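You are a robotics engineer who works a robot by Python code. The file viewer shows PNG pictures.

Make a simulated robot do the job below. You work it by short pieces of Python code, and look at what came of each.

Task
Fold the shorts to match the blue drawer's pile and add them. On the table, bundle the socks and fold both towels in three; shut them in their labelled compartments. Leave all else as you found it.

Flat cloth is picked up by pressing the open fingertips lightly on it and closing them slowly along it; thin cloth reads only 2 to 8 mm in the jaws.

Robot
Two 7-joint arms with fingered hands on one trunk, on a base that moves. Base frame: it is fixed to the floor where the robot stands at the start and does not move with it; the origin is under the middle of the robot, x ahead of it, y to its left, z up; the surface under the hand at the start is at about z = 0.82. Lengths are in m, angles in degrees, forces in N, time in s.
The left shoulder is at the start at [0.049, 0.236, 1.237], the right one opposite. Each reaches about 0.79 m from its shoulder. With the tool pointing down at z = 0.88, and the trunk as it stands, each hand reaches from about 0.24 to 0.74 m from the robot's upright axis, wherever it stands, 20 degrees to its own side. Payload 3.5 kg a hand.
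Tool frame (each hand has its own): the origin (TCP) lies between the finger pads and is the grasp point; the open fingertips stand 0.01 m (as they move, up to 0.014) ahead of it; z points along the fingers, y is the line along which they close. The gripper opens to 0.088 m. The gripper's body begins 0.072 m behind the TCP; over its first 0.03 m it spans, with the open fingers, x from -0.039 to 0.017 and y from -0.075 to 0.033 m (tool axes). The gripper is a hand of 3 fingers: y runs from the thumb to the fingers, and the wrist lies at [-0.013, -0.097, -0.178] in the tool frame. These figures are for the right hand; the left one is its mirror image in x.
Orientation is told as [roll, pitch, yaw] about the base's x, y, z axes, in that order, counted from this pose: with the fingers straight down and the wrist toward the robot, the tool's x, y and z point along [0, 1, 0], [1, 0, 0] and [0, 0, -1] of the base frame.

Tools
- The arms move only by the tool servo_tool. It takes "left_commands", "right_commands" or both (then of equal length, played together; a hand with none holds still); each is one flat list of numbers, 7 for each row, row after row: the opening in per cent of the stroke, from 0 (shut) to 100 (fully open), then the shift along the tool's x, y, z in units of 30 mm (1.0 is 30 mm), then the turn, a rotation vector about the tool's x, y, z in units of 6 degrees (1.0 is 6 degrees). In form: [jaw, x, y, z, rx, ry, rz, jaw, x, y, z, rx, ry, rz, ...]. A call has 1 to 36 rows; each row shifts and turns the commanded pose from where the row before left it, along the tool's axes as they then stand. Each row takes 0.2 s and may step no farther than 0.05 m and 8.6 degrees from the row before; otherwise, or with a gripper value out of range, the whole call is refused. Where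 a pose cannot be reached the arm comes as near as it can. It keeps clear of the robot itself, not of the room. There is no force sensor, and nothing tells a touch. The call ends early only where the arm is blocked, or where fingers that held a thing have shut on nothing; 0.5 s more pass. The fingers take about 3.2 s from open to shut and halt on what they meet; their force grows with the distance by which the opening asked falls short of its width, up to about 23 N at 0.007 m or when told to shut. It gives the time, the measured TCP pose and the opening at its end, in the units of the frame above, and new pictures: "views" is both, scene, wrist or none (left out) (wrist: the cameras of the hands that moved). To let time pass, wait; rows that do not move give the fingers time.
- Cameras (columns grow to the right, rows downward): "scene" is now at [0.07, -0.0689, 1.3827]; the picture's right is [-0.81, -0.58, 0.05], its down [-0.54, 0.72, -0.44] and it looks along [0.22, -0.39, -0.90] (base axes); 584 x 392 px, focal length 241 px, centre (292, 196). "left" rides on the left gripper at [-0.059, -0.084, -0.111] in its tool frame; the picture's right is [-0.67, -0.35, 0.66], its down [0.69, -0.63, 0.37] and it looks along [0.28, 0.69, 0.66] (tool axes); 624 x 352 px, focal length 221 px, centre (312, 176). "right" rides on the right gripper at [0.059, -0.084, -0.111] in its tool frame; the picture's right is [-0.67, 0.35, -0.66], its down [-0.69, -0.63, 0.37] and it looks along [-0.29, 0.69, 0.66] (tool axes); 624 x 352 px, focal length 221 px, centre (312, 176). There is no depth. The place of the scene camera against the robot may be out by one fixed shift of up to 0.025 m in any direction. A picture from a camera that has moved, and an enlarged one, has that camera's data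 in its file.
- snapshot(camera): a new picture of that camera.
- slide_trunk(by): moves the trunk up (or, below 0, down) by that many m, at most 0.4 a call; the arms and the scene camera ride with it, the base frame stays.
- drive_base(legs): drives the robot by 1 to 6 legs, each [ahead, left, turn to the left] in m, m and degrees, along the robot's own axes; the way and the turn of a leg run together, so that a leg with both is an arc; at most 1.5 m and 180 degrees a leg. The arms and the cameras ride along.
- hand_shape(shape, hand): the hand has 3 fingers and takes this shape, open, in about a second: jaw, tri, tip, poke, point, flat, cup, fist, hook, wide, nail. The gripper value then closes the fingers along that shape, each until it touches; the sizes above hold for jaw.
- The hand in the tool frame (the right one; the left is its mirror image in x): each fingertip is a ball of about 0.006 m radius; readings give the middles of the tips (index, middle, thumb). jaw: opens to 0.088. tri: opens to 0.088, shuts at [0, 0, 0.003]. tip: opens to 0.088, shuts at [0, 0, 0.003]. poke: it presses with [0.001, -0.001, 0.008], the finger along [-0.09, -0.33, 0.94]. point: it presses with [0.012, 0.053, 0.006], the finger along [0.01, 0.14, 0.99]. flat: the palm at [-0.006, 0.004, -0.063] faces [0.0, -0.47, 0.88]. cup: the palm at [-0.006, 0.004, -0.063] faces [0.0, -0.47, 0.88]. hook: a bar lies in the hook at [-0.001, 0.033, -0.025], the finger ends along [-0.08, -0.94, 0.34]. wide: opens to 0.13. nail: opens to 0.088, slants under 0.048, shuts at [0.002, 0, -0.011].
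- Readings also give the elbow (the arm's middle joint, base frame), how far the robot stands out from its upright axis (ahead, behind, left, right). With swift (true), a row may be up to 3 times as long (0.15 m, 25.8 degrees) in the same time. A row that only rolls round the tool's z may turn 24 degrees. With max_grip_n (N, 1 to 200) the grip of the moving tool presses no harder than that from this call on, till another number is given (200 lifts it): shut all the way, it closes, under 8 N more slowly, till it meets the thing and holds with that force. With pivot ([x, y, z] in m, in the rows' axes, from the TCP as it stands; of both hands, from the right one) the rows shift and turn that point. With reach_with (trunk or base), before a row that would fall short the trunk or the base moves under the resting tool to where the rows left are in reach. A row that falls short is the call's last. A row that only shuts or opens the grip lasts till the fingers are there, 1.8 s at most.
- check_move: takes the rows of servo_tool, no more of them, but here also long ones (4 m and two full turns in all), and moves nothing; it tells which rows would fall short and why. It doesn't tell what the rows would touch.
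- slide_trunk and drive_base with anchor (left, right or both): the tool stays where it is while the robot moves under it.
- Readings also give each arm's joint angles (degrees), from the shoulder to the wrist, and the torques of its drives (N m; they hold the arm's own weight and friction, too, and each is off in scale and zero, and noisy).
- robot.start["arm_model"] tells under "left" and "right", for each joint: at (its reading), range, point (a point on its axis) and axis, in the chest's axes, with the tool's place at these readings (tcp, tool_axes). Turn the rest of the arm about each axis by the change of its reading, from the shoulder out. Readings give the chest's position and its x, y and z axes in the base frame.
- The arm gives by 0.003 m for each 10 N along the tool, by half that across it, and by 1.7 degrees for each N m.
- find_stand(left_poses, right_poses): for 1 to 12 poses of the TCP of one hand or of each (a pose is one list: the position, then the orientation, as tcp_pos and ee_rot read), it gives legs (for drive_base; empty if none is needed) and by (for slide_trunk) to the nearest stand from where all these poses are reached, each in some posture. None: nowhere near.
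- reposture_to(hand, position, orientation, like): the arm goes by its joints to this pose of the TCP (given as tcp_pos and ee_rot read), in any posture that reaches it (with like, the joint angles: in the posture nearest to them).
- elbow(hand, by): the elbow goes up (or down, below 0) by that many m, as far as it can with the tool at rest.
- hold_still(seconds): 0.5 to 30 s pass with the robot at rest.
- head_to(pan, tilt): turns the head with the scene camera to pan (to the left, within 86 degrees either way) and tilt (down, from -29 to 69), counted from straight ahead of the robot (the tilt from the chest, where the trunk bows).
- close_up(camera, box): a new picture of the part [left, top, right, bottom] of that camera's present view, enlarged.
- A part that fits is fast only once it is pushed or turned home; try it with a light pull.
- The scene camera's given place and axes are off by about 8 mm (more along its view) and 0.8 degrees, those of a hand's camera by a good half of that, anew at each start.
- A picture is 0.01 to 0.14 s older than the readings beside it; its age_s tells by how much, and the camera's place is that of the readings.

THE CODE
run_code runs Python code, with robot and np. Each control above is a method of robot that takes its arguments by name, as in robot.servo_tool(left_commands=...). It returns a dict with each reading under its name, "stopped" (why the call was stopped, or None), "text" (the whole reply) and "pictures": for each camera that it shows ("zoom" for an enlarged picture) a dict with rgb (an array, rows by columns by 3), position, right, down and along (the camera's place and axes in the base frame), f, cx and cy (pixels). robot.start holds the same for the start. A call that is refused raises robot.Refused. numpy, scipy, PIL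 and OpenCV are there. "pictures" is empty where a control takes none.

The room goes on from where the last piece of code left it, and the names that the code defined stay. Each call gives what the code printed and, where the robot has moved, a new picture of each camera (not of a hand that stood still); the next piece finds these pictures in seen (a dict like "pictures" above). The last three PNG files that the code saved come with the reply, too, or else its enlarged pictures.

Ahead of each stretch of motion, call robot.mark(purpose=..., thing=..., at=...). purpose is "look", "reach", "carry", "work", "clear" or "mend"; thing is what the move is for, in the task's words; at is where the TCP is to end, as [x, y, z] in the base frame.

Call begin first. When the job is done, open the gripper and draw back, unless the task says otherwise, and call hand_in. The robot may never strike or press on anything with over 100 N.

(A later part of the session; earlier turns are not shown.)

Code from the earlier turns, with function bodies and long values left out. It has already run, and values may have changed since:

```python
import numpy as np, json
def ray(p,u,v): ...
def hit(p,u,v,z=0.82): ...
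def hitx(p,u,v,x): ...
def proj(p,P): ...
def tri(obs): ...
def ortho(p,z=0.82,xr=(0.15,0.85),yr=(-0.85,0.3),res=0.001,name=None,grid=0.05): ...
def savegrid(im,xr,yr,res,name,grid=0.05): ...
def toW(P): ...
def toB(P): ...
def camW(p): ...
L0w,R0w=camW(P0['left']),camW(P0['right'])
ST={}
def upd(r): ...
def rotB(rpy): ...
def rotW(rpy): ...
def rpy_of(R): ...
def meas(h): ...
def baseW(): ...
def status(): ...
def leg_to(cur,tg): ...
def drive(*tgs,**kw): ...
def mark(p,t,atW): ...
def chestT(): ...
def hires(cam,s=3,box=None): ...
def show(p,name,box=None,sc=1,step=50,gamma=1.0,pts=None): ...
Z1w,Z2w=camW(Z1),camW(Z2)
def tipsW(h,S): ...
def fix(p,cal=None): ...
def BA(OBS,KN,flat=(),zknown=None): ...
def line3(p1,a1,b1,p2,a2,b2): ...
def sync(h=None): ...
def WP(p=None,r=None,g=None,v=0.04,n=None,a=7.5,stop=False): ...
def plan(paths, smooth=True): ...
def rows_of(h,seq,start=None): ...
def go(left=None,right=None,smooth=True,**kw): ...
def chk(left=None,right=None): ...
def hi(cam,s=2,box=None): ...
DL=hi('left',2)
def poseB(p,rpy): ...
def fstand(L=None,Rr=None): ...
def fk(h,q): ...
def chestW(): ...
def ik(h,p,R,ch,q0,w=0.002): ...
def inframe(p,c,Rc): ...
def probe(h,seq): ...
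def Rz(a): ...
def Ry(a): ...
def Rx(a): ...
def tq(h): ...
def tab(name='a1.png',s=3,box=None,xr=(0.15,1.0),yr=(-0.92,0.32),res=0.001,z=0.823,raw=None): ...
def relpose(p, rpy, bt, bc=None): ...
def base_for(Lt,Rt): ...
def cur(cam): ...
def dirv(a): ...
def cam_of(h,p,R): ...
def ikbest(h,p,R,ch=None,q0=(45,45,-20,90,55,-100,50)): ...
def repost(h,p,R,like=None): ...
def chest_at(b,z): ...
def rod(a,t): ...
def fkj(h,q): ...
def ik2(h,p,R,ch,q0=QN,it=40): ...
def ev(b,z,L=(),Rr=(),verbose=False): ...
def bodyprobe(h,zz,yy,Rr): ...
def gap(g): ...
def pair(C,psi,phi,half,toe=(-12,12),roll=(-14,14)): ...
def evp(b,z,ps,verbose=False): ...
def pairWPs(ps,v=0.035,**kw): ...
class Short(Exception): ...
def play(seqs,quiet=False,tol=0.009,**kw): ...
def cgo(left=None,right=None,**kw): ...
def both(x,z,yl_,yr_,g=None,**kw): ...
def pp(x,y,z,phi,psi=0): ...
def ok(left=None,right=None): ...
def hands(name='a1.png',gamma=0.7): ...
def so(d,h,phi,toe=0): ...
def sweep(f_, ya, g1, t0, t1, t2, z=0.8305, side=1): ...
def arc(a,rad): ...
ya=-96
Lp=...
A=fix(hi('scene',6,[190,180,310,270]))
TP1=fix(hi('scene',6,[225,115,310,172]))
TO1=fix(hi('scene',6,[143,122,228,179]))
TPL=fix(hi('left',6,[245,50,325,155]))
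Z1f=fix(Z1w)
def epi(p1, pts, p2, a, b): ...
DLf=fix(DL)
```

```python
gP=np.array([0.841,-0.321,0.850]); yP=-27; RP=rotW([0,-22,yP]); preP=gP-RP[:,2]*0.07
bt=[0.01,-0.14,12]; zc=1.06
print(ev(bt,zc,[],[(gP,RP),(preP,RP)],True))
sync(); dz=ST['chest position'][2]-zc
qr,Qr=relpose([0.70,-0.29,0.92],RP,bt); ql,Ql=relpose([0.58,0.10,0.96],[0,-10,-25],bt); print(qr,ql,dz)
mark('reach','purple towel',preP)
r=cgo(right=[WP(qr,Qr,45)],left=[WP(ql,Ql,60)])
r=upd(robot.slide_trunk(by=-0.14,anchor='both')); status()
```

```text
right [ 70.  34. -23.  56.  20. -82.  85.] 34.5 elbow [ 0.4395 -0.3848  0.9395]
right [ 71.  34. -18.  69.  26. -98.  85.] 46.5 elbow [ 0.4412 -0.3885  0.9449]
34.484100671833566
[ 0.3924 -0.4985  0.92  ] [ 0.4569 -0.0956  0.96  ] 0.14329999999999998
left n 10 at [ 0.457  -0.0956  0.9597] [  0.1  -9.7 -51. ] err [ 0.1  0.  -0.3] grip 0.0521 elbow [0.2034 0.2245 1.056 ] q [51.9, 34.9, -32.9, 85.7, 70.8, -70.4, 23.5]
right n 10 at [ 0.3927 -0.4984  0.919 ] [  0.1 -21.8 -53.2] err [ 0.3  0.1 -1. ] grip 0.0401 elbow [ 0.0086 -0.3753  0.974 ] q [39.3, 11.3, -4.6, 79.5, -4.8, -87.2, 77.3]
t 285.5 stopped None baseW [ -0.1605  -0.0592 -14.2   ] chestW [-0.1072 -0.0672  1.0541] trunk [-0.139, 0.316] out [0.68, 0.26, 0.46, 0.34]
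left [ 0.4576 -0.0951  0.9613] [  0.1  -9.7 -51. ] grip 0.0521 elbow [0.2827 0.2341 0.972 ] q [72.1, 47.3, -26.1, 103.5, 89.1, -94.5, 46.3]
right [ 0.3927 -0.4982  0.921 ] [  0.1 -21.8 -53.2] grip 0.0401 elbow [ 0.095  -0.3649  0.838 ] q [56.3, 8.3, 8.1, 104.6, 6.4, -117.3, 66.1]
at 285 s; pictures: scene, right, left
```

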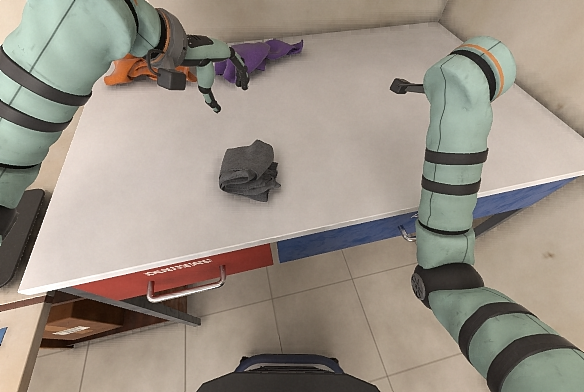

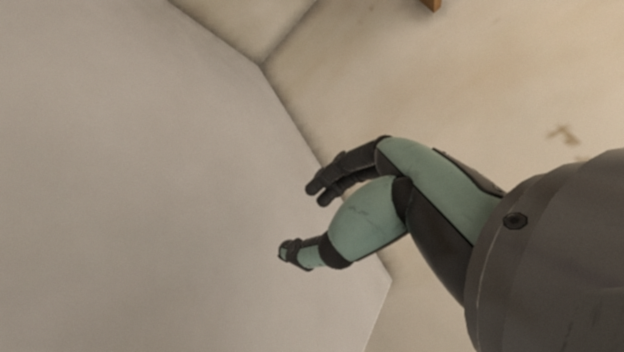

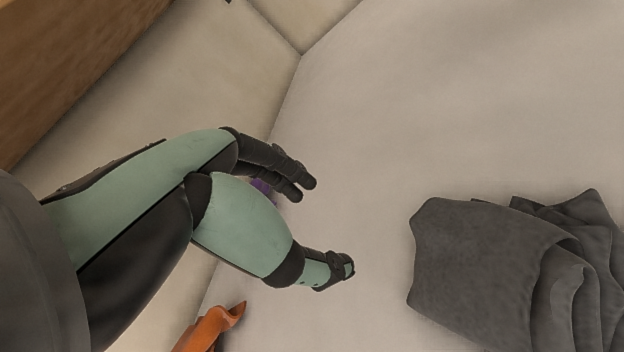

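```python
r=upd(robot.elbow(hand='right',by=0.11)); print(toW(ST['right_elbow']),ST['right_joint angles']); sync()
qr,Qr=relpose(preP,RP,bt)
r=cgo(right=[WP(qr,Qr,45)])
assert toW(ST['right_elbow'])[2]>0.925
r=drive(bt); status(); sync()
Rh=fix(hi('right',3,[150,60,450,330])); show(Rh,'a1.png',gamma=0.7,pts=proj(Rh,[gP,[0.8365,-0.3317,0.861]]))
```

```text
[ 0.0648 -0.5331  0.948 ] [64.6, 50.6, -31.7, 105.0, 58.6, -132.3, 120.4]
right n 3 at [ 0.4896 -0.567   0.9146] [  0.  -21.6 -53.2] err [ 0.1  0.6 -0.3] grip 0.0401 elbow [ 0.1067 -0.5121  0.991 ] q [77.8, 48.1, -41.0, 71.5, 45.1, -98.4, 99.0]
t 290.1 stopped None baseW [ 0.0163 -0.1363 11.8   ] chestW [ 0.0664 -0.1235  1.0536] trunk [-0.138, 0.316] out [0.79, 0.26, 0.46, 0.46]
left [0.5865 0.0975 0.9602] [  0.1  -9.7 -25.2] grip 0.0521 elbow [0.2854 0.3178 0.971 ] q [72.0, 47.3, -26.1, 103.5, 89.1, -94.5, 46.3]
right [ 0.8206 -0.3134  0.9154] [  0.1 -21.8 -27.4] grip 0.0401 elbow [ 0.4516 -0.431   0.991 ] q [77.6, 48.3, -40.9, 71.8, 44.9, -98.3, 99.1]
at 290 s; pictures: scene, right, left, a1.png
```

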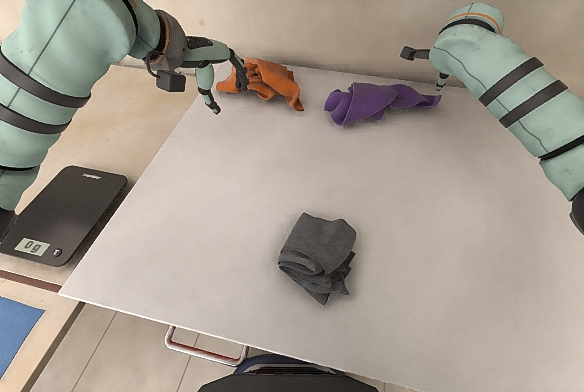

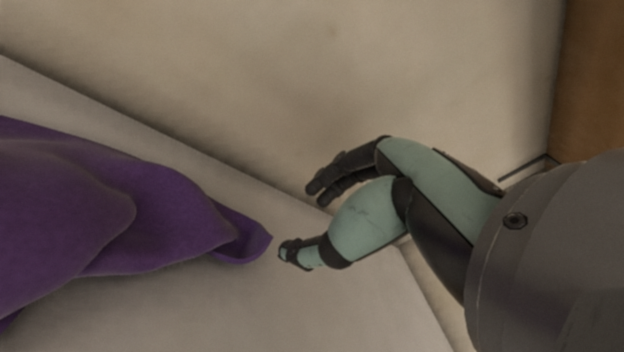

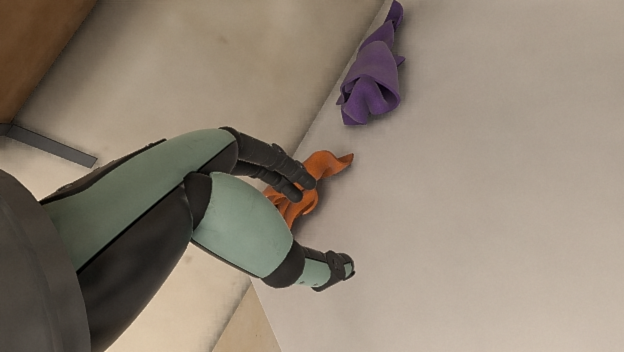

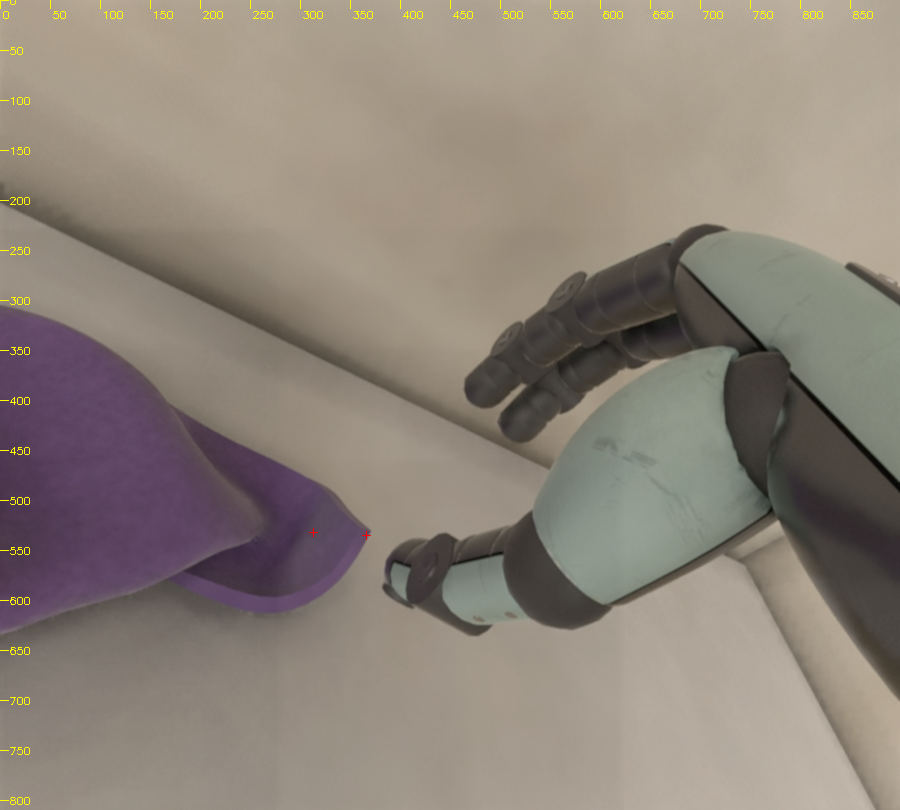

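```python
def curve3(p1,pts1,p2,poly2):
    # for each pixel in p1 find its crossing with a polyline seen in p2
    out=[]
    for q in pts1:
        best=None
        for a,b in zip(poly2[:-1],poly2[1:]):
            X=epi(p1,[q],p2,a,b)[0]; uv=proj(p2,X); a_,b_=np.array(a,float),np.array(b,float); t=(uv-a_)@(b_-a_)/((b_-a_)@(b_-a_))
            if -0.1<=t<=1.1: best=X if best is None else best
        out.append(best)
    return out
print('far edge',curve3(Rh,[(345,505),(325,485),(280,462),(220,430)],TPL,[(303,56),(303,100),(296,137)]))
print('near edge',curve3(Rh,[(350,560),(320,590),(270,606),(200,590)],TPL,[(307,52),(330,66),(346,90),(351,115),(342,150),(331,190)]))
print('near edge2',curve3(Rh,[(350,560),(320,590),(270,606),(200,590)],TP1,[(445,88),(445,105),(440,125),(425,137),(385,142)]))
```

```text
far edge [array([ 0.8524, -0.3329,  0.852 ]), array([ 0.8663, -0.3343,  0.8421]), array([ 0.8785, -0.3242,  0.8319]), None]
near edge [array([ 0.8326, -0.3315,  0.8531]), array([ 0.8252, -0.3249,  0.8466]), array([ 0.8242, -0.3161,  0.8355]), array([ 0.8293, -0.2988,  0.8284])]
near edge2 [array([ 0.8322, -0.3309,  0.8537]), array([ 0.827 , -0.3275,  0.8437]), array([ 0.8253, -0.3177,  0.8334]), array([ 0.8287, -0.2981,  0.8295])]
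at 290 s; pictures: none, as the robot has not moved
```

```python
RP=Ry(-30)@rotW([0,0,-66]); gP=np.array([0.8415,-0.3325,0.848])
print(ev(baseW(),1.054,[],[(gP,RP)],True))
mark('reach','purple towel',gP)
r=cgo(right=[WP(gP-RP[:,2]*0.035,RP,32,v=0.02),WP(gP,v=0.012,stop=True),WP(g=0,n=6,stop=True),WP(n=2)]); tq('right')
hands()
```

```text
right [ 71.  28. -13.  54.  14. -97. 128.] 32.0 elbow [ 0.4466 -0.3557  0.9252]
31.988868513419952
right n 17 at [ 0.8412 -0.3329  0.8478] [ 27.9 -12.  -68.9] err [-0.3 -0.4 -0.2] grip 0.0019 elbow [ 0.4519 -0.3873  0.956 ] q [74.7, 37.6, -35.0, 55.2, 33.8, -99.4, 139.6]
right tips [[0.0071, 0.0068, 0.003], [-0.0092, 0.0061, 0.0019], [0.0024, -0.002, 0.0004]] tq [16.14, 5.74, 3.78, 3.15, -0.45, -0.04, -0.01] tipsW z [np.float64(0.8499), np.float64(0.8432), np.float64(0.8481)]
at 296 s; pictures: scene, right, a1.png
```

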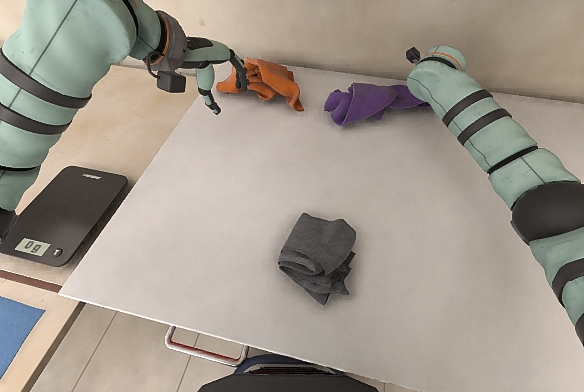

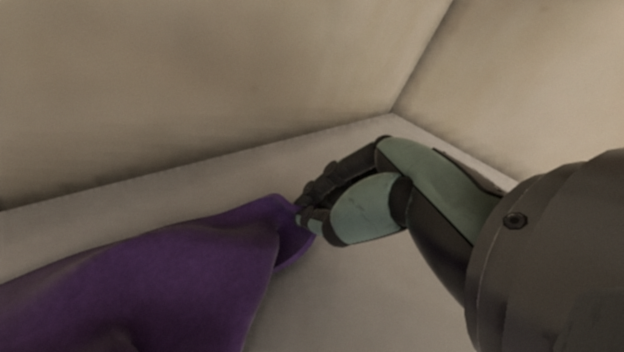

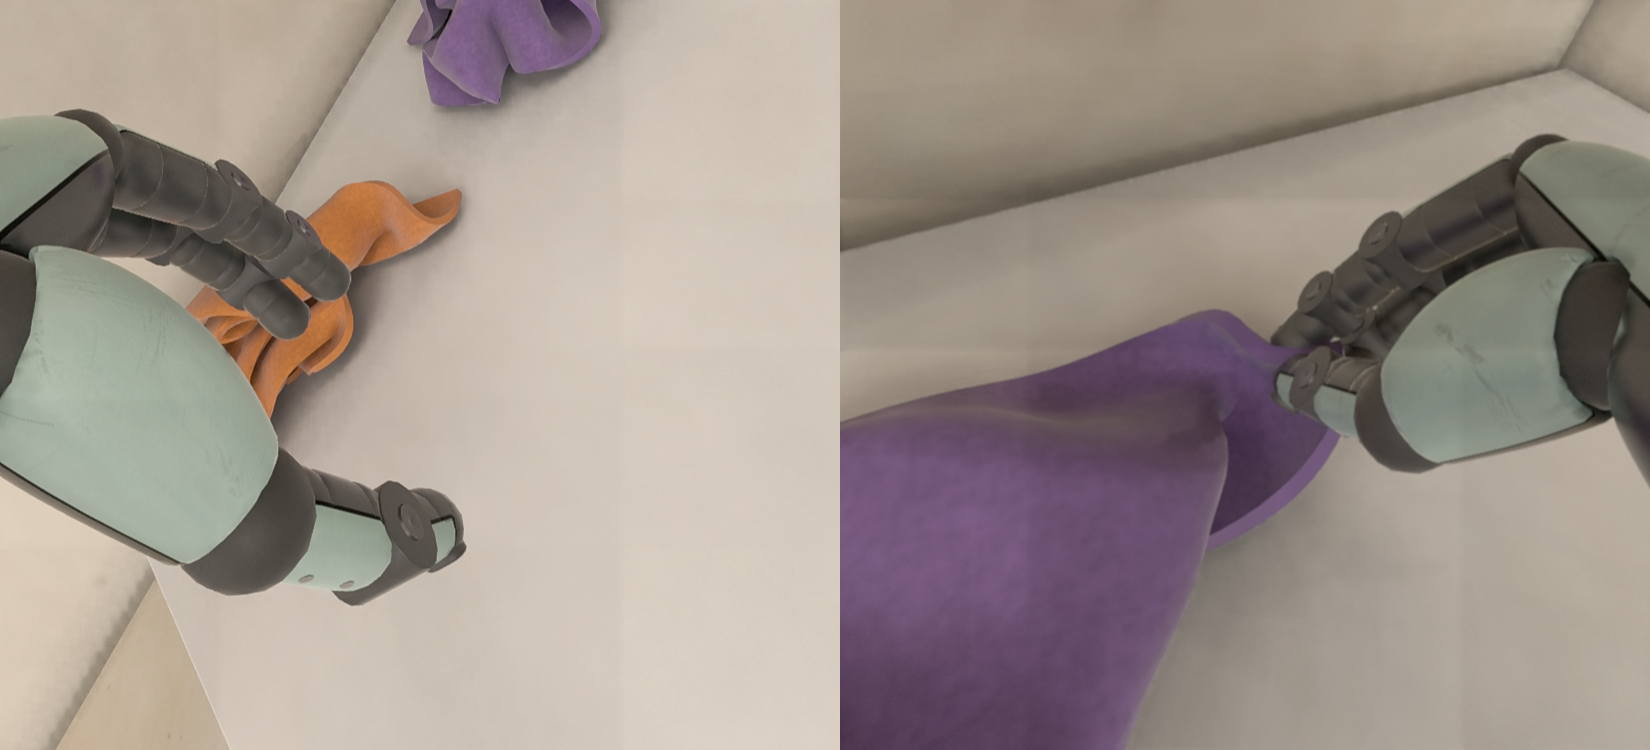

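```python
sync(); mark('work','purple towel',[0.50,-0.40,1.27])
r=cgo(right=[WP([0.81,-0.335,0.91],Ry(-30)@rotW([0,0,-55]),v=0.025),WP([0.73,-0.32,1.0],Ry(-38)@rotW([0,0,-25]),v=0.03)],left=[WP([0.57,0.12,0.97]),WP([0.55,0.16,0.99],[0,-20,-25])])
r=drive([-0.16,-0.24,3]); status()
r=upd(robot.slide_trunk(by=0.16)); status(); sync()
r=upd(robot.head_to(pan=-8,tilt=26))
```

```text
left n 8 at [0.5495 0.1603 0.9902] [  0.2 -20.  -25.2] err [-0.5  0.3  0.2] grip 0.0521 elbow [0.2207 0.3642 0.957 ] q [58.8, 57.0, -11.5, 113.4, 91.4, -85.2, 37.9]
right n 8 at [ 0.73   -0.3198  1.0009] [ 18.3 -33.7 -30.5] err [0.  0.2 0.9] grip 0.0017 elbow [ 0.4032 -0.5222  0.987 ] q [63.1, 63.7, -28.8, 110.7, 45.6, -105.8, 116.3]
t 300.2 stopped None baseW [-0.1622 -0.2341  3.1   ] chestW [-0.1084 -0.235   1.0539] trunk [-0.138, 0.316] out [0.68, 0.26, 0.52, 0.54]
left [ 0.414  -0.0302  0.9898] [  0.2 -19.9 -34.1] grip 0.0521 elbow [0.1207 0.2234 0.957 ] q [58.9, 57.0, -11.6, 113.4, 91.4, -85.3, 37.9]
right [ 0.5174 -0.5323  1.0002] [ 18.4 -33.6 -39.6] grip 0.0015 elbow [ 0.163  -0.6812  0.9869] q [63.1, 63.7, -28.7, 110.7, 45.7, -105.9, 116.4]
t 302.9 stopped None baseW [-0.1622 -0.234   3.1   ] chestW [-0.1673 -0.2375  1.2232] trunk [-0.298, 0.156] out [0.68, 0.26, 0.53, 0.4]
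left [ 0.4145 -0.0297  1.1485] [  0.1 -19.8 -34.1] grip 0.0521 elbow [0.0748 0.2241 1.185 ] q [60.7, 60.1, -34.0, 98.9, 91.1, -64.6, 26.9]
right [ 0.5176 -0.5317  1.1586] [ 18.7 -33.9 -39.7] grip 0.0015 elbow [ 0.1324 -0.5558  1.059 ] q [48.9, 25.9, -2.0, 94.3, 14.3, -91.6, 77.4]
at 304 s; pictures: scene, right, left
```

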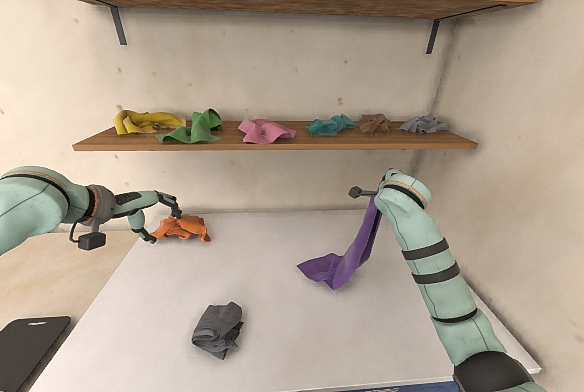

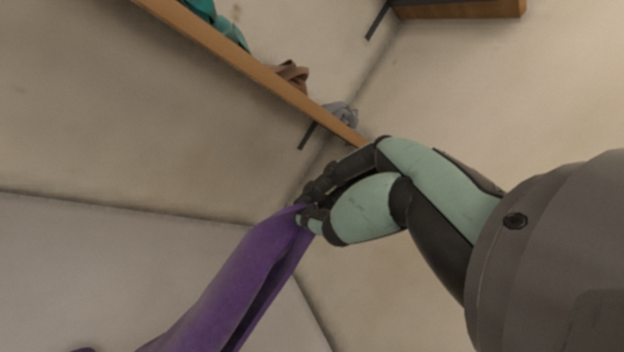

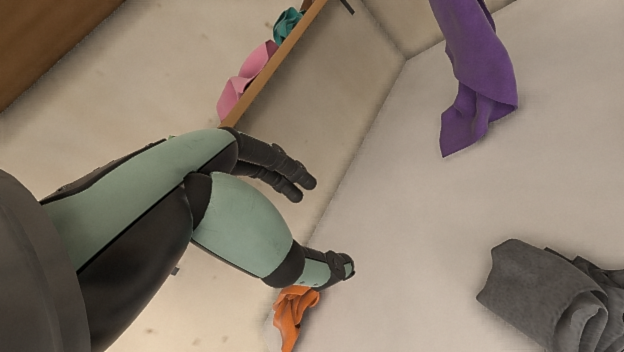

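```python
status()
p=cur('scene'); show(p,'s.png',None,2)
```

```text
t 304.1 stopped None baseW [-0.1622 -0.234   3.1   ] chestW [-0.1676 -0.2375  1.2231] trunk [-0.298, 0.156] out [0.68, 0.26, 0.53, 0.4]
left [ 0.4137 -0.0297  1.1499] [  0.1 -19.8 -34.1] grip 0.0521 elbow [0.0748 0.2241 1.186 ] q [60.7, 60.2, -33.9, 99.1, 91.1, -64.7, 27.0]
right [ 0.5172 -0.5315  1.1605] [ 18.6 -33.8 -39.6] grip 0.0015 elbow [ 0.1333 -0.5556  1.06  ] q [49.2, 26.0, -1.9, 94.2, 14.6, -91.9, 77.4]
at 304 s; pictures: s.png
```

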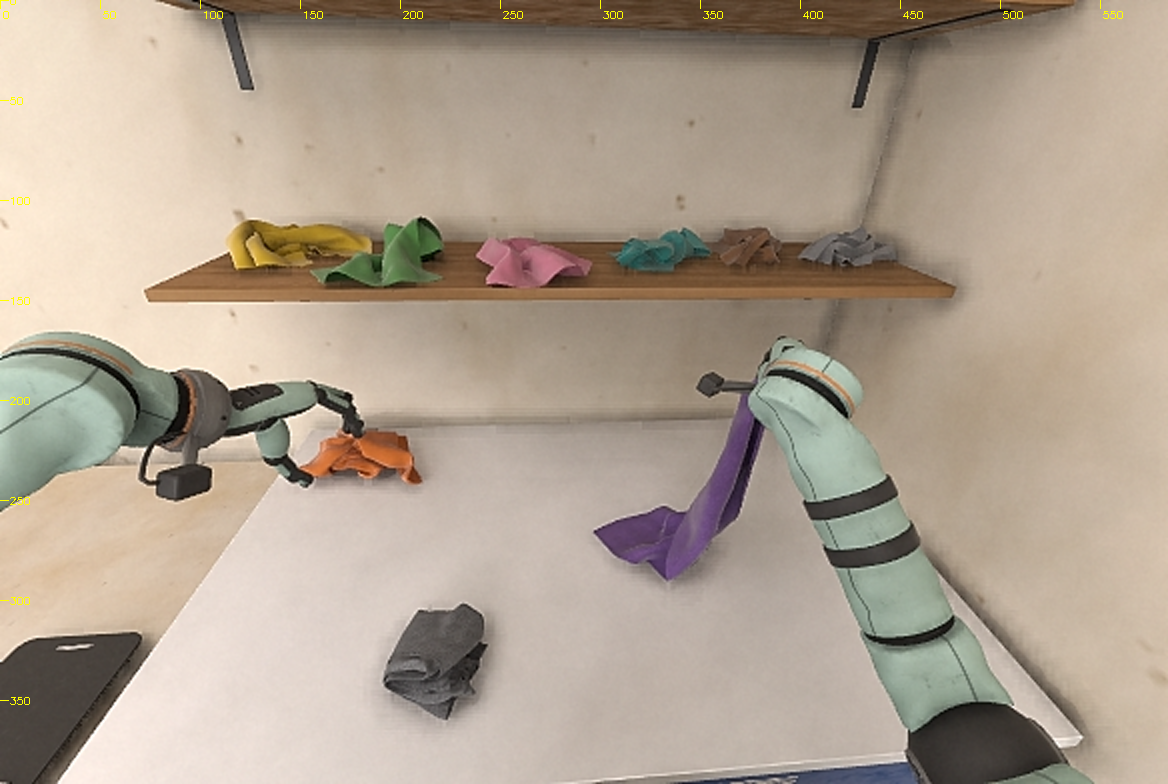

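```python
S1=fix(hi('scene',2,[280,160,410,300])); show(S1,'a1.png',None,1,gamma=0.7)
L1=fix(hi('left',2)); show(L1,'a2.png',None,1,gamma=0.7)
R1=fix(hi('right',2)); show(R1,'a3.png',None,1,gamma=0.7)
print(S1['rgb'].shape,L1['rgb'].shape)
```

```text
(280, 260, 3) (704, 1248, 3)
at 304 s; pictures: a1.png, a2.png, a3.png
```

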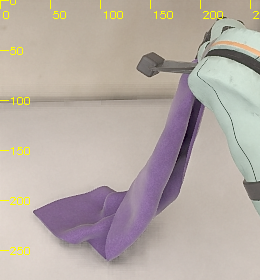

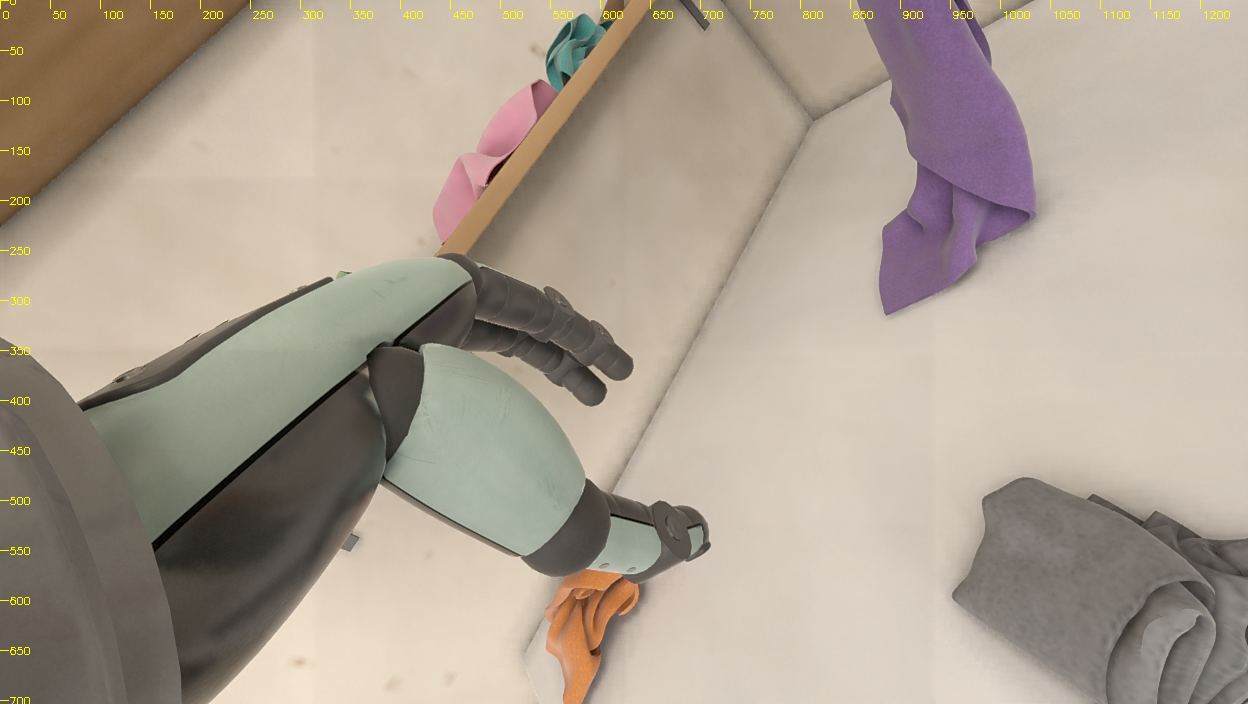

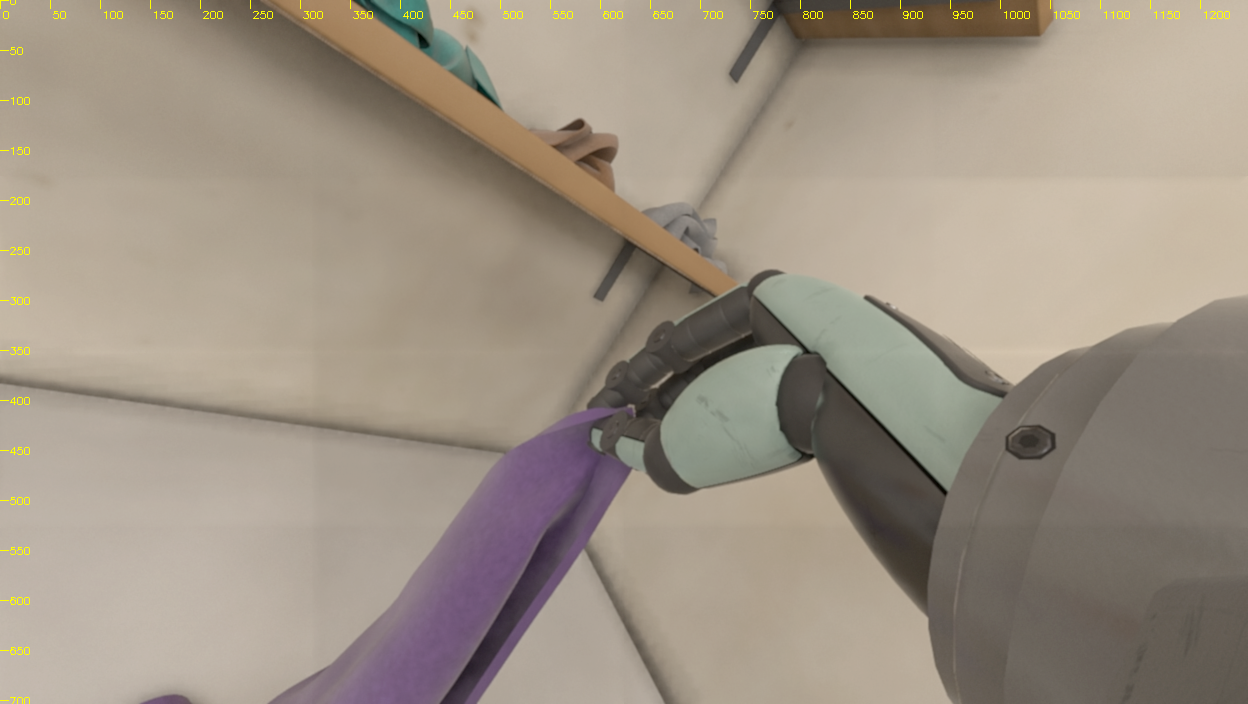

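```python
S1=fix(hi('scene',6,[285,170,400,300])); show(S1,'a1.png',None,1.3,gamma=0.6)
L1=fix(hi('left',6,[420,0,540,170])); show(L1,'a2.png',None,1,gamma=0.6)
R1=fix(hi('right',4,[40,180,340,352])); show(R1,'a3.png',None,1,gamma=0.6)
print(S1['rgb'].shape,L1['rgb'].shape,R1['rgb'].shape)
```

```text
(780, 690, 3) (1020, 720, 3) (688, 1200, 3)
at 304 s; pictures: a1.png, a2.png, a3.png
```

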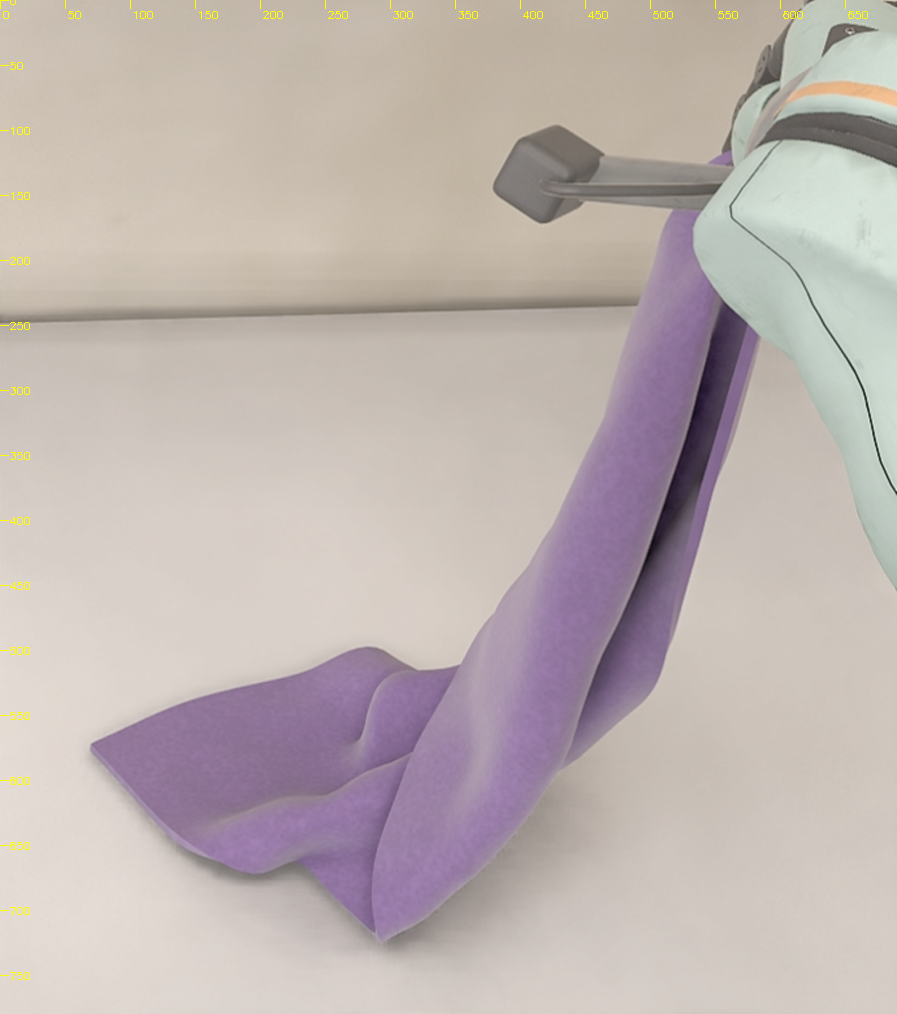

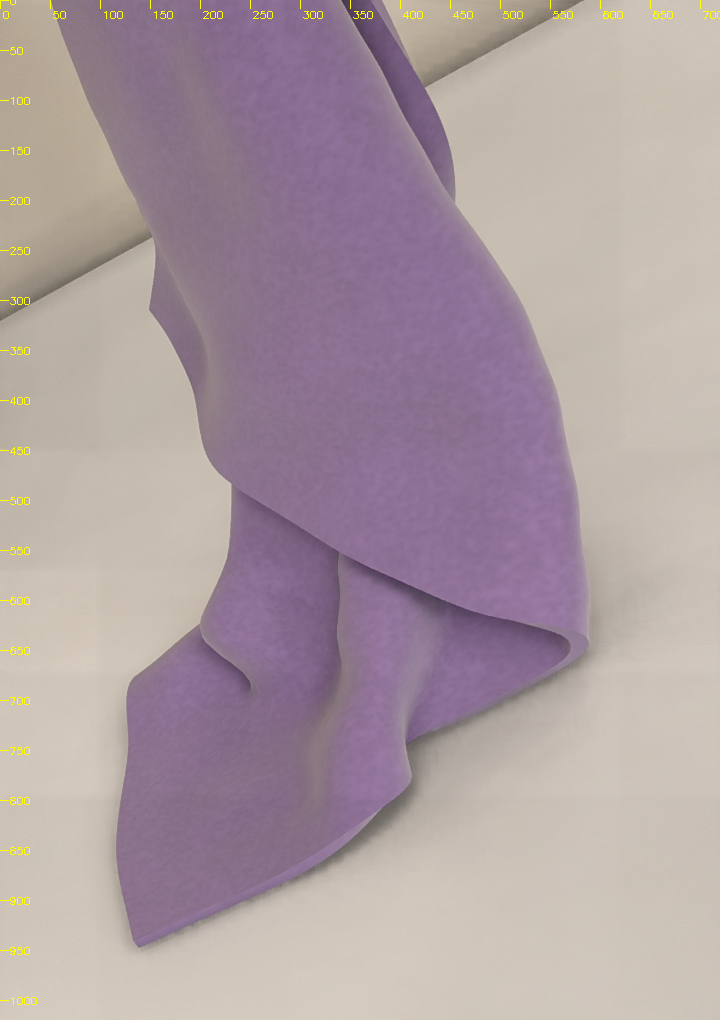

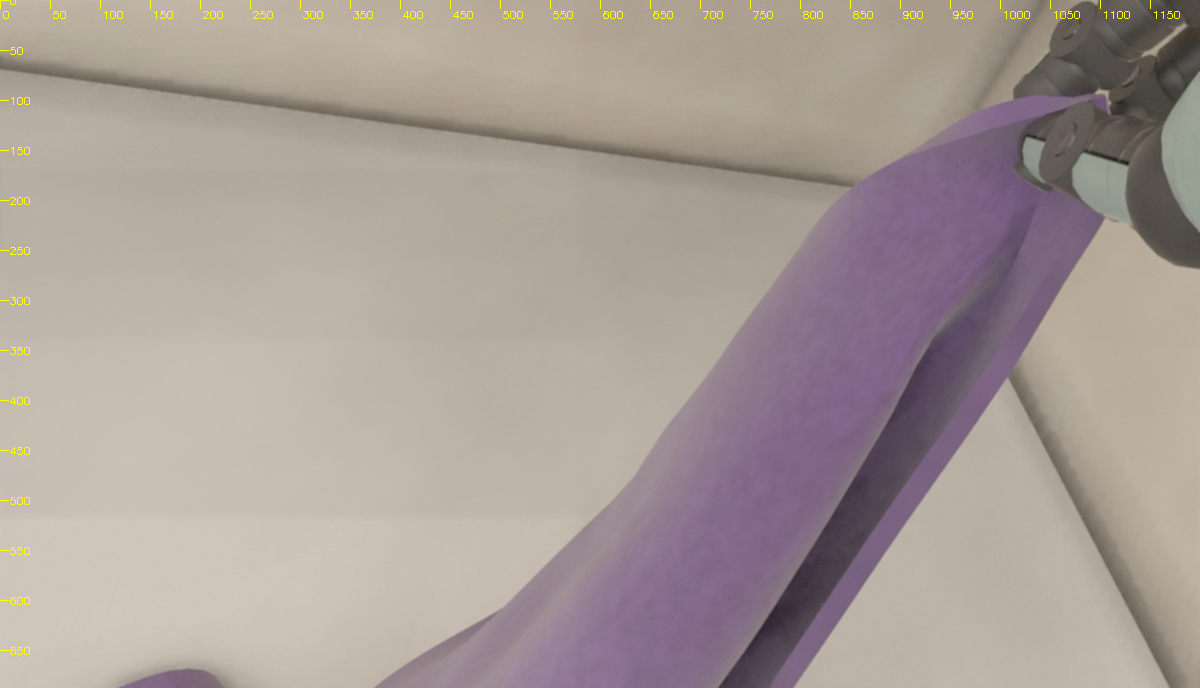

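```python
print('D',tri([(S1,70,575),(L1,137,945)]))
print('F',tri([(S1,293,723),(L1,585,643)]))
print('G',tri([(S1,195,670),(L1,410,778)]))
print('H',tri([(S1,283,498),(L1,130,685)]))
for z in (0.83,0.86,0.9,0.95,1.0): 
    P=hit(L1,149,309,z); print('C?',z,P,proj(S1,P))
for z in (0.83,0.86,0.9,0.95,1.0): 
    P=hit(S1,503,530,z); print('B?',z,P,proj(L1,P))
```

```text
D (array([ 0.6053, -0.3309,  0.8211]), [array([-0.2,  1.3]), array([-2., -1.])])
F (array([ 0.4868, -0.4337,  0.831 ]), [array([-0.3,  1.5]), array([-2.7, -1. ])])
G (array([ 0.5267, -0.39  ,  0.8274]), [array([-0.4,  1.8]), array([-3. , -1.3])])
H (array([ 0.6473, -0.4659,  0.834 ]), [array([-0.1,  1.1]), array([-1.7, -0.7])])
C? 0.83 [ 0.7447 -0.7797  0.83  ] [696.5924 384.8641]
C? 0.86 [ 0.7098 -0.7211  0.86  ] [647.6724 385.5432]
C? 0.9 [ 0.6633 -0.643   0.9   ] [573.804  386.5688]
C? 0.95 [ 0.6052 -0.5454  0.95  ] [464.0959 388.0918]
C? 1.0 [ 0.5471 -0.4478  1.    ] [328.7762 389.9705]
B? 0.83 [ 0.6171 -0.5942  0.83  ] [296.1484 452.9864]
B? 0.86 [ 0.5872 -0.5775  0.86  ] [329.146  400.1452]
B? 0.9 [ 0.5473 -0.5552  0.9   ] [381.9971 315.511 ]
B? 0.95 [ 0.4974 -0.5273  0.95  ] [468.0252 177.7484]
B? 1.0 [ 0.4476 -0.4994  1.    ] [588.7669 -15.6036]
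at 304 s; pictures: none, as the robot has not moved
```

```python
b=baseW()
for P in [(0.42,-0.36,1.33),(0.38,-0.30,1.33)]:
  for r in [(20,-35,45),(45,-35,30),(60,-30,20),(60,-30,45),(70,-20,45),(70,-20,70),(45,-50,45),(30,-60,60)]:
    print(P,r,[np.round(ev(b,z,(),[(np.array(P),r)]),1) for z in (1.223,1.3)])
```

```text
(0.42, -0.36, 1.33) (20, -35, 45) [np.float64(52.5), np.float64(56.0)]
(0.42, -0.36, 1.33) (45, -35, 30) [np.float64(50.3), np.float64(52.0)]
(0.42, -0.36, 1.33) (60, -30, 20) [np.float64(51.2), np.float64(50.4)]
(0.42, -0.36, 1.33) (60, -30, 45) [np.float64(20.1), np.float64(19.8)]
(0.42, -0.36, 1.33) (70, -20, 45) [np.float64(5.1), np.float64(2.7)]
(0.42, -0.36, 1.33) (70, -20, 70) [np.float64(-190.6), np.float64(-91.3)]
(0.42, -0.36, 1.33) (45, -50, 45) [np.float64(35.3), np.float64(35.3)]
(0.42, -0.36, 1.33) (30, -60, 60) [np.float64(31.5), np.float64(30.9)]
(0.38, -0.3, 1.33) (20, -35, 45) [np.float64(58.4), np.float64(55.3)]
(0.38, -0.3, 1.33) (45, -35, 30) [np.float64(55.5), np.float64(50.6)]
(0.38, -0.3, 1.33) (60, -30, 20) [np.float64(54.1), np.float64(48.7)]
(0.38, -0.3, 1.33) (60, -30, 45) [np.float64(30.0), np.float64(31.2)]
(0.38, -0.3, 1.33) (70, -20, 45) [np.float64(26.2), np.float64(27.1)]
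(0.38, -0.3, 1.33) (70, -20, 70) [np.float64(-47.9), np.float64(-138.5)]
(0.38, -0.3, 1.33) (45, -50, 45) [np.float64(42.0), np.float64(40.3)]
(0.38, -0.3, 1.33) (30, -60, 60) [np.float64(37.9), np.float64(36.9)]
at 304 s; pictures: none, as the robot has not moved
```

```python
sync()
print(ev(baseW(),1.223,[(np.array([0.37,-0.07,1.10]),(-50,-25,-15))],(),True))
mark('work','purple towel',(0.40,-0.38,1.345))
cgo(right=[WP((0.49,-0.47,1.27),(25,-35,-5),v=0.035),WP((0.40,-0.38,1.345),(35,-35,40),v=0.03)],
    left=[WP((0.37,-0.07,1.10),(-50,-25,-15),60,v=0.03,a=5)])
upd(robot.hold_still(seconds=1.0))
p=cur('scene'); show(p,'a1.png',None,2)
L1=fix(hi('left',2)); show(L1,'a2.png',None,1,gamma=0.7)
```

```text
left [ 35.  26.   2.  97. 100. -75.  27.] 48.8 elbow [0.0348 0.1301 1.0063]
48.82821959979364
left n 10 at [ 0.3699 -0.0705  1.1   ] [-50.  -25.1 -15. ] err [-0.1 -0.5  0. ] grip 0.0521 elbow [0.0242 0.2195 1.082 ] q [37.0, 51.3, -21.5, 99.1, 112.4, -44.0, 18.2]
right n 10 at [ 0.4905 -0.4703  1.2703] [ 24.9 -34.8  -4.9] err [ 0.5 -0.3  0.3] grip 0.0006 elbow [ 0.1502 -0.5903  1.112 ] q [56.5, 34.8, 7.1, 96.1, 60.8, -87.1, 50.7]
at 310 s; pictures: scene, right, left, a1.png, a2.png
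```

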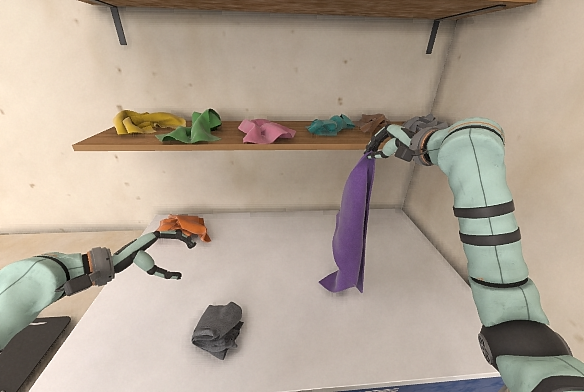

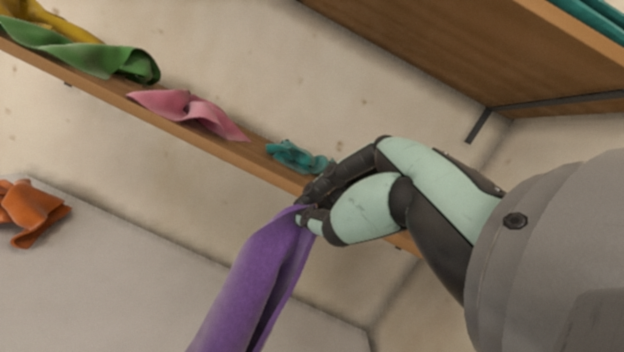

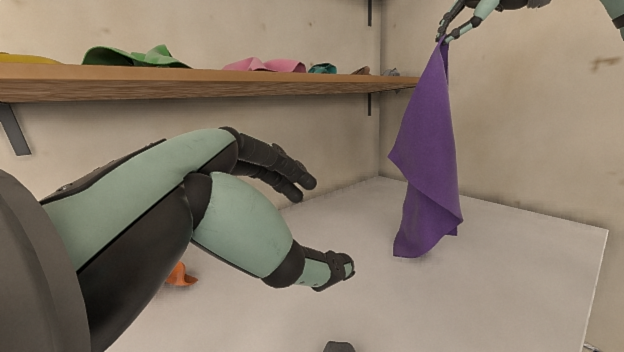

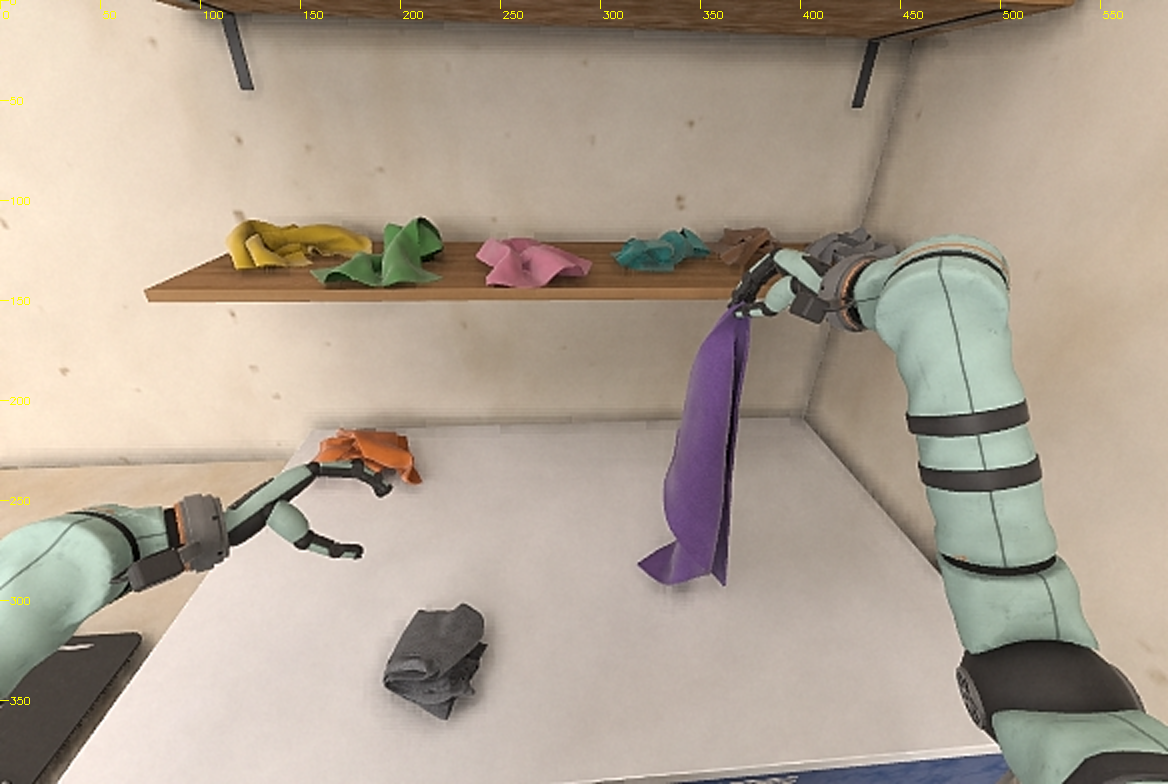

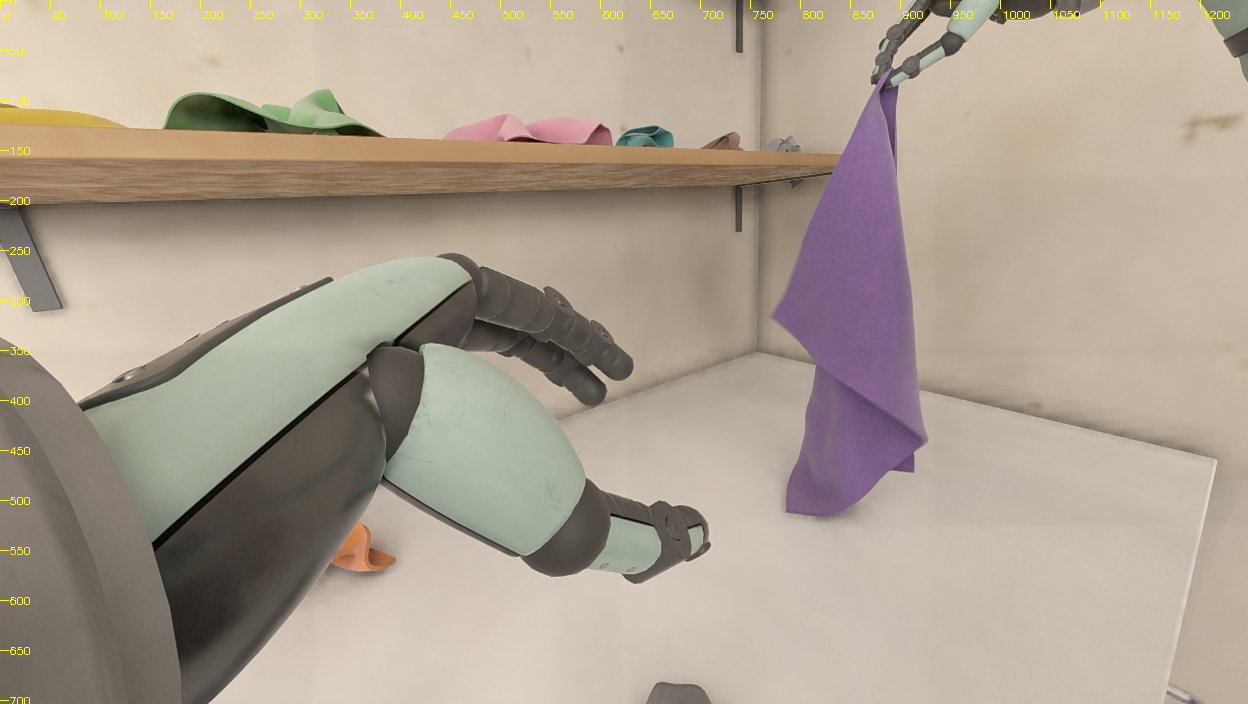

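```python
S1=fix(hi('scene',6,[305,135,395,305])); show(S1,'a1.png',None,1,gamma=0.6)
L1=fix(hi('left',4,[370,20,480,270])); show(L1,'a2.png',None,1,gamma=0.6)
R1=fix(hi('right',6,[220,170,360,290])); show(R1,'a3.png',None,1,gamma=0.6)
```

```text
at 312 s; pictures: a1.png, a2.png, a3.png
```

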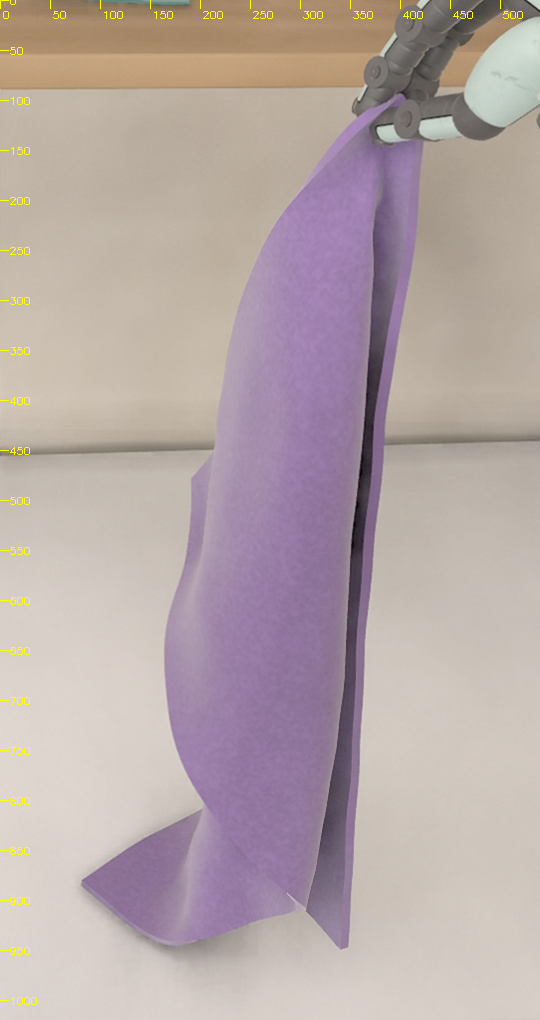

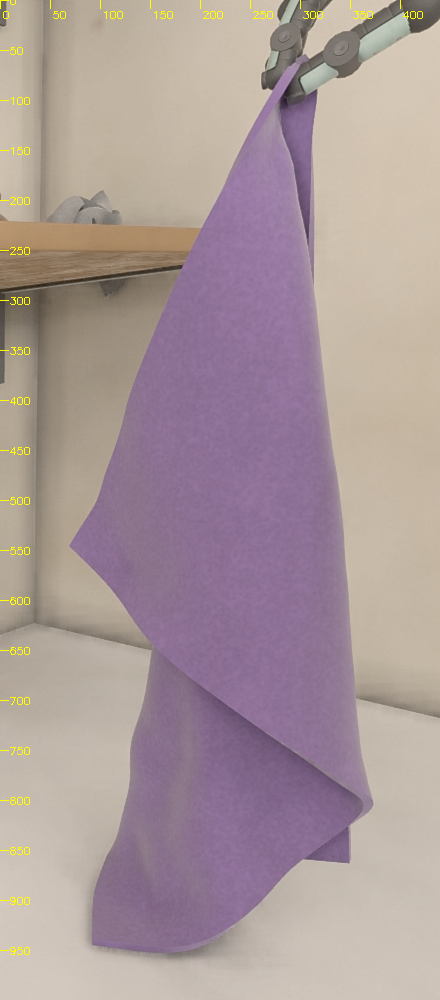

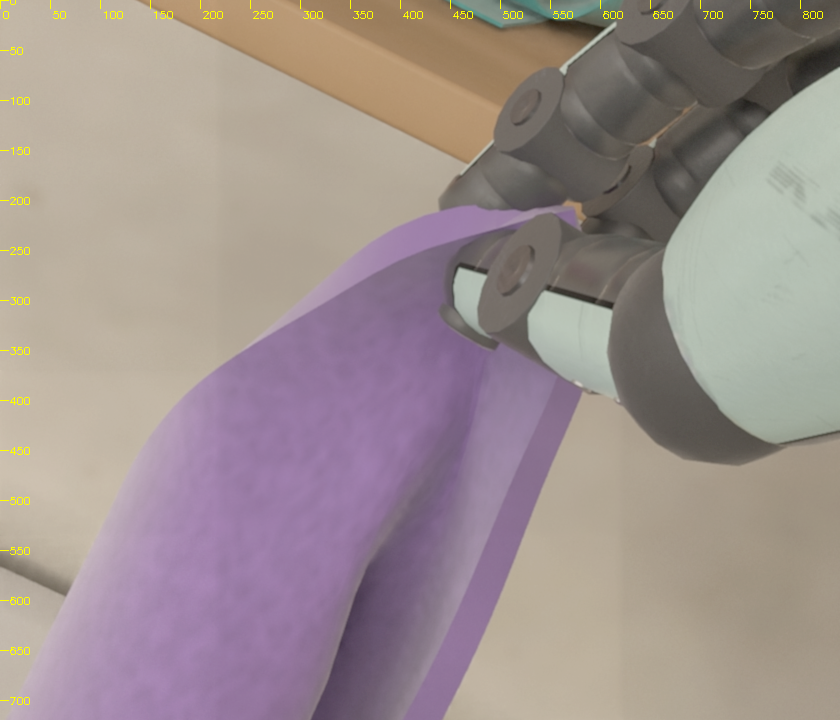

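```python
A_,_=tri([(S1,400,96),(L1,298,55)]);print('A',A_,_)
C_,_=tri([(S1,191,478),(L1,70,546)]);print('C',C_,_)
B_,_=tri([(S1,345,948),(L1,349,862)]);print('B',B_,_)
D_,_=tri([(S1,82,883),(L1,92,944)]);print('D',D_,_)
F_,_=tri([(S1,304,912),(L1,372,802)]);print('F',F_,_)
print(np.linalg.norm(A_-C_),np.linalg.norm(A_-B_),np.linalg.norm(A_-D_))
cd=curve3(L1,[(100,575),(130,615),(155,650),(200,685),(280,745)],S1,[(191,478),(188,560),(168,620),(165,680),(178,755),(205,810),(250,860),(304,912)]);print(np.round([c for c in cd if c is not None],3))
```

```text
A [ 0.4889 -0.4692  1.2799] [array([-1.2, -2.7]), array([1.5, 1.8])]
C [ 0.5862 -0.4437  1.0459] [array([0.2, 0.7]), array([-0.3, -0.5])]
B [ 0.4401 -0.5019  0.8721] [array([0.1, 2. ]), array([-1. , -1.5])]
D [ 0.53   -0.3954  0.8207] [array([-0.,  2.]), array([-0.9, -1.6])]
F [ 0.4193 -0.466   0.9291] [array([-0.3, -3.8]), array([2.4, 2.6])]
0.25466225361147876 0.4119487788921319 0.4668652859633839
[[ 0.561 -0.438  1.033]
 [ 0.534 -0.427  1.016]
 [ 0.513 -0.419  1.002]
 [ 0.485 -0.414  0.991]
 [ 0.448 -0.423  0.967]]
at 312 s; pictures: none, as the robot has not moved
```

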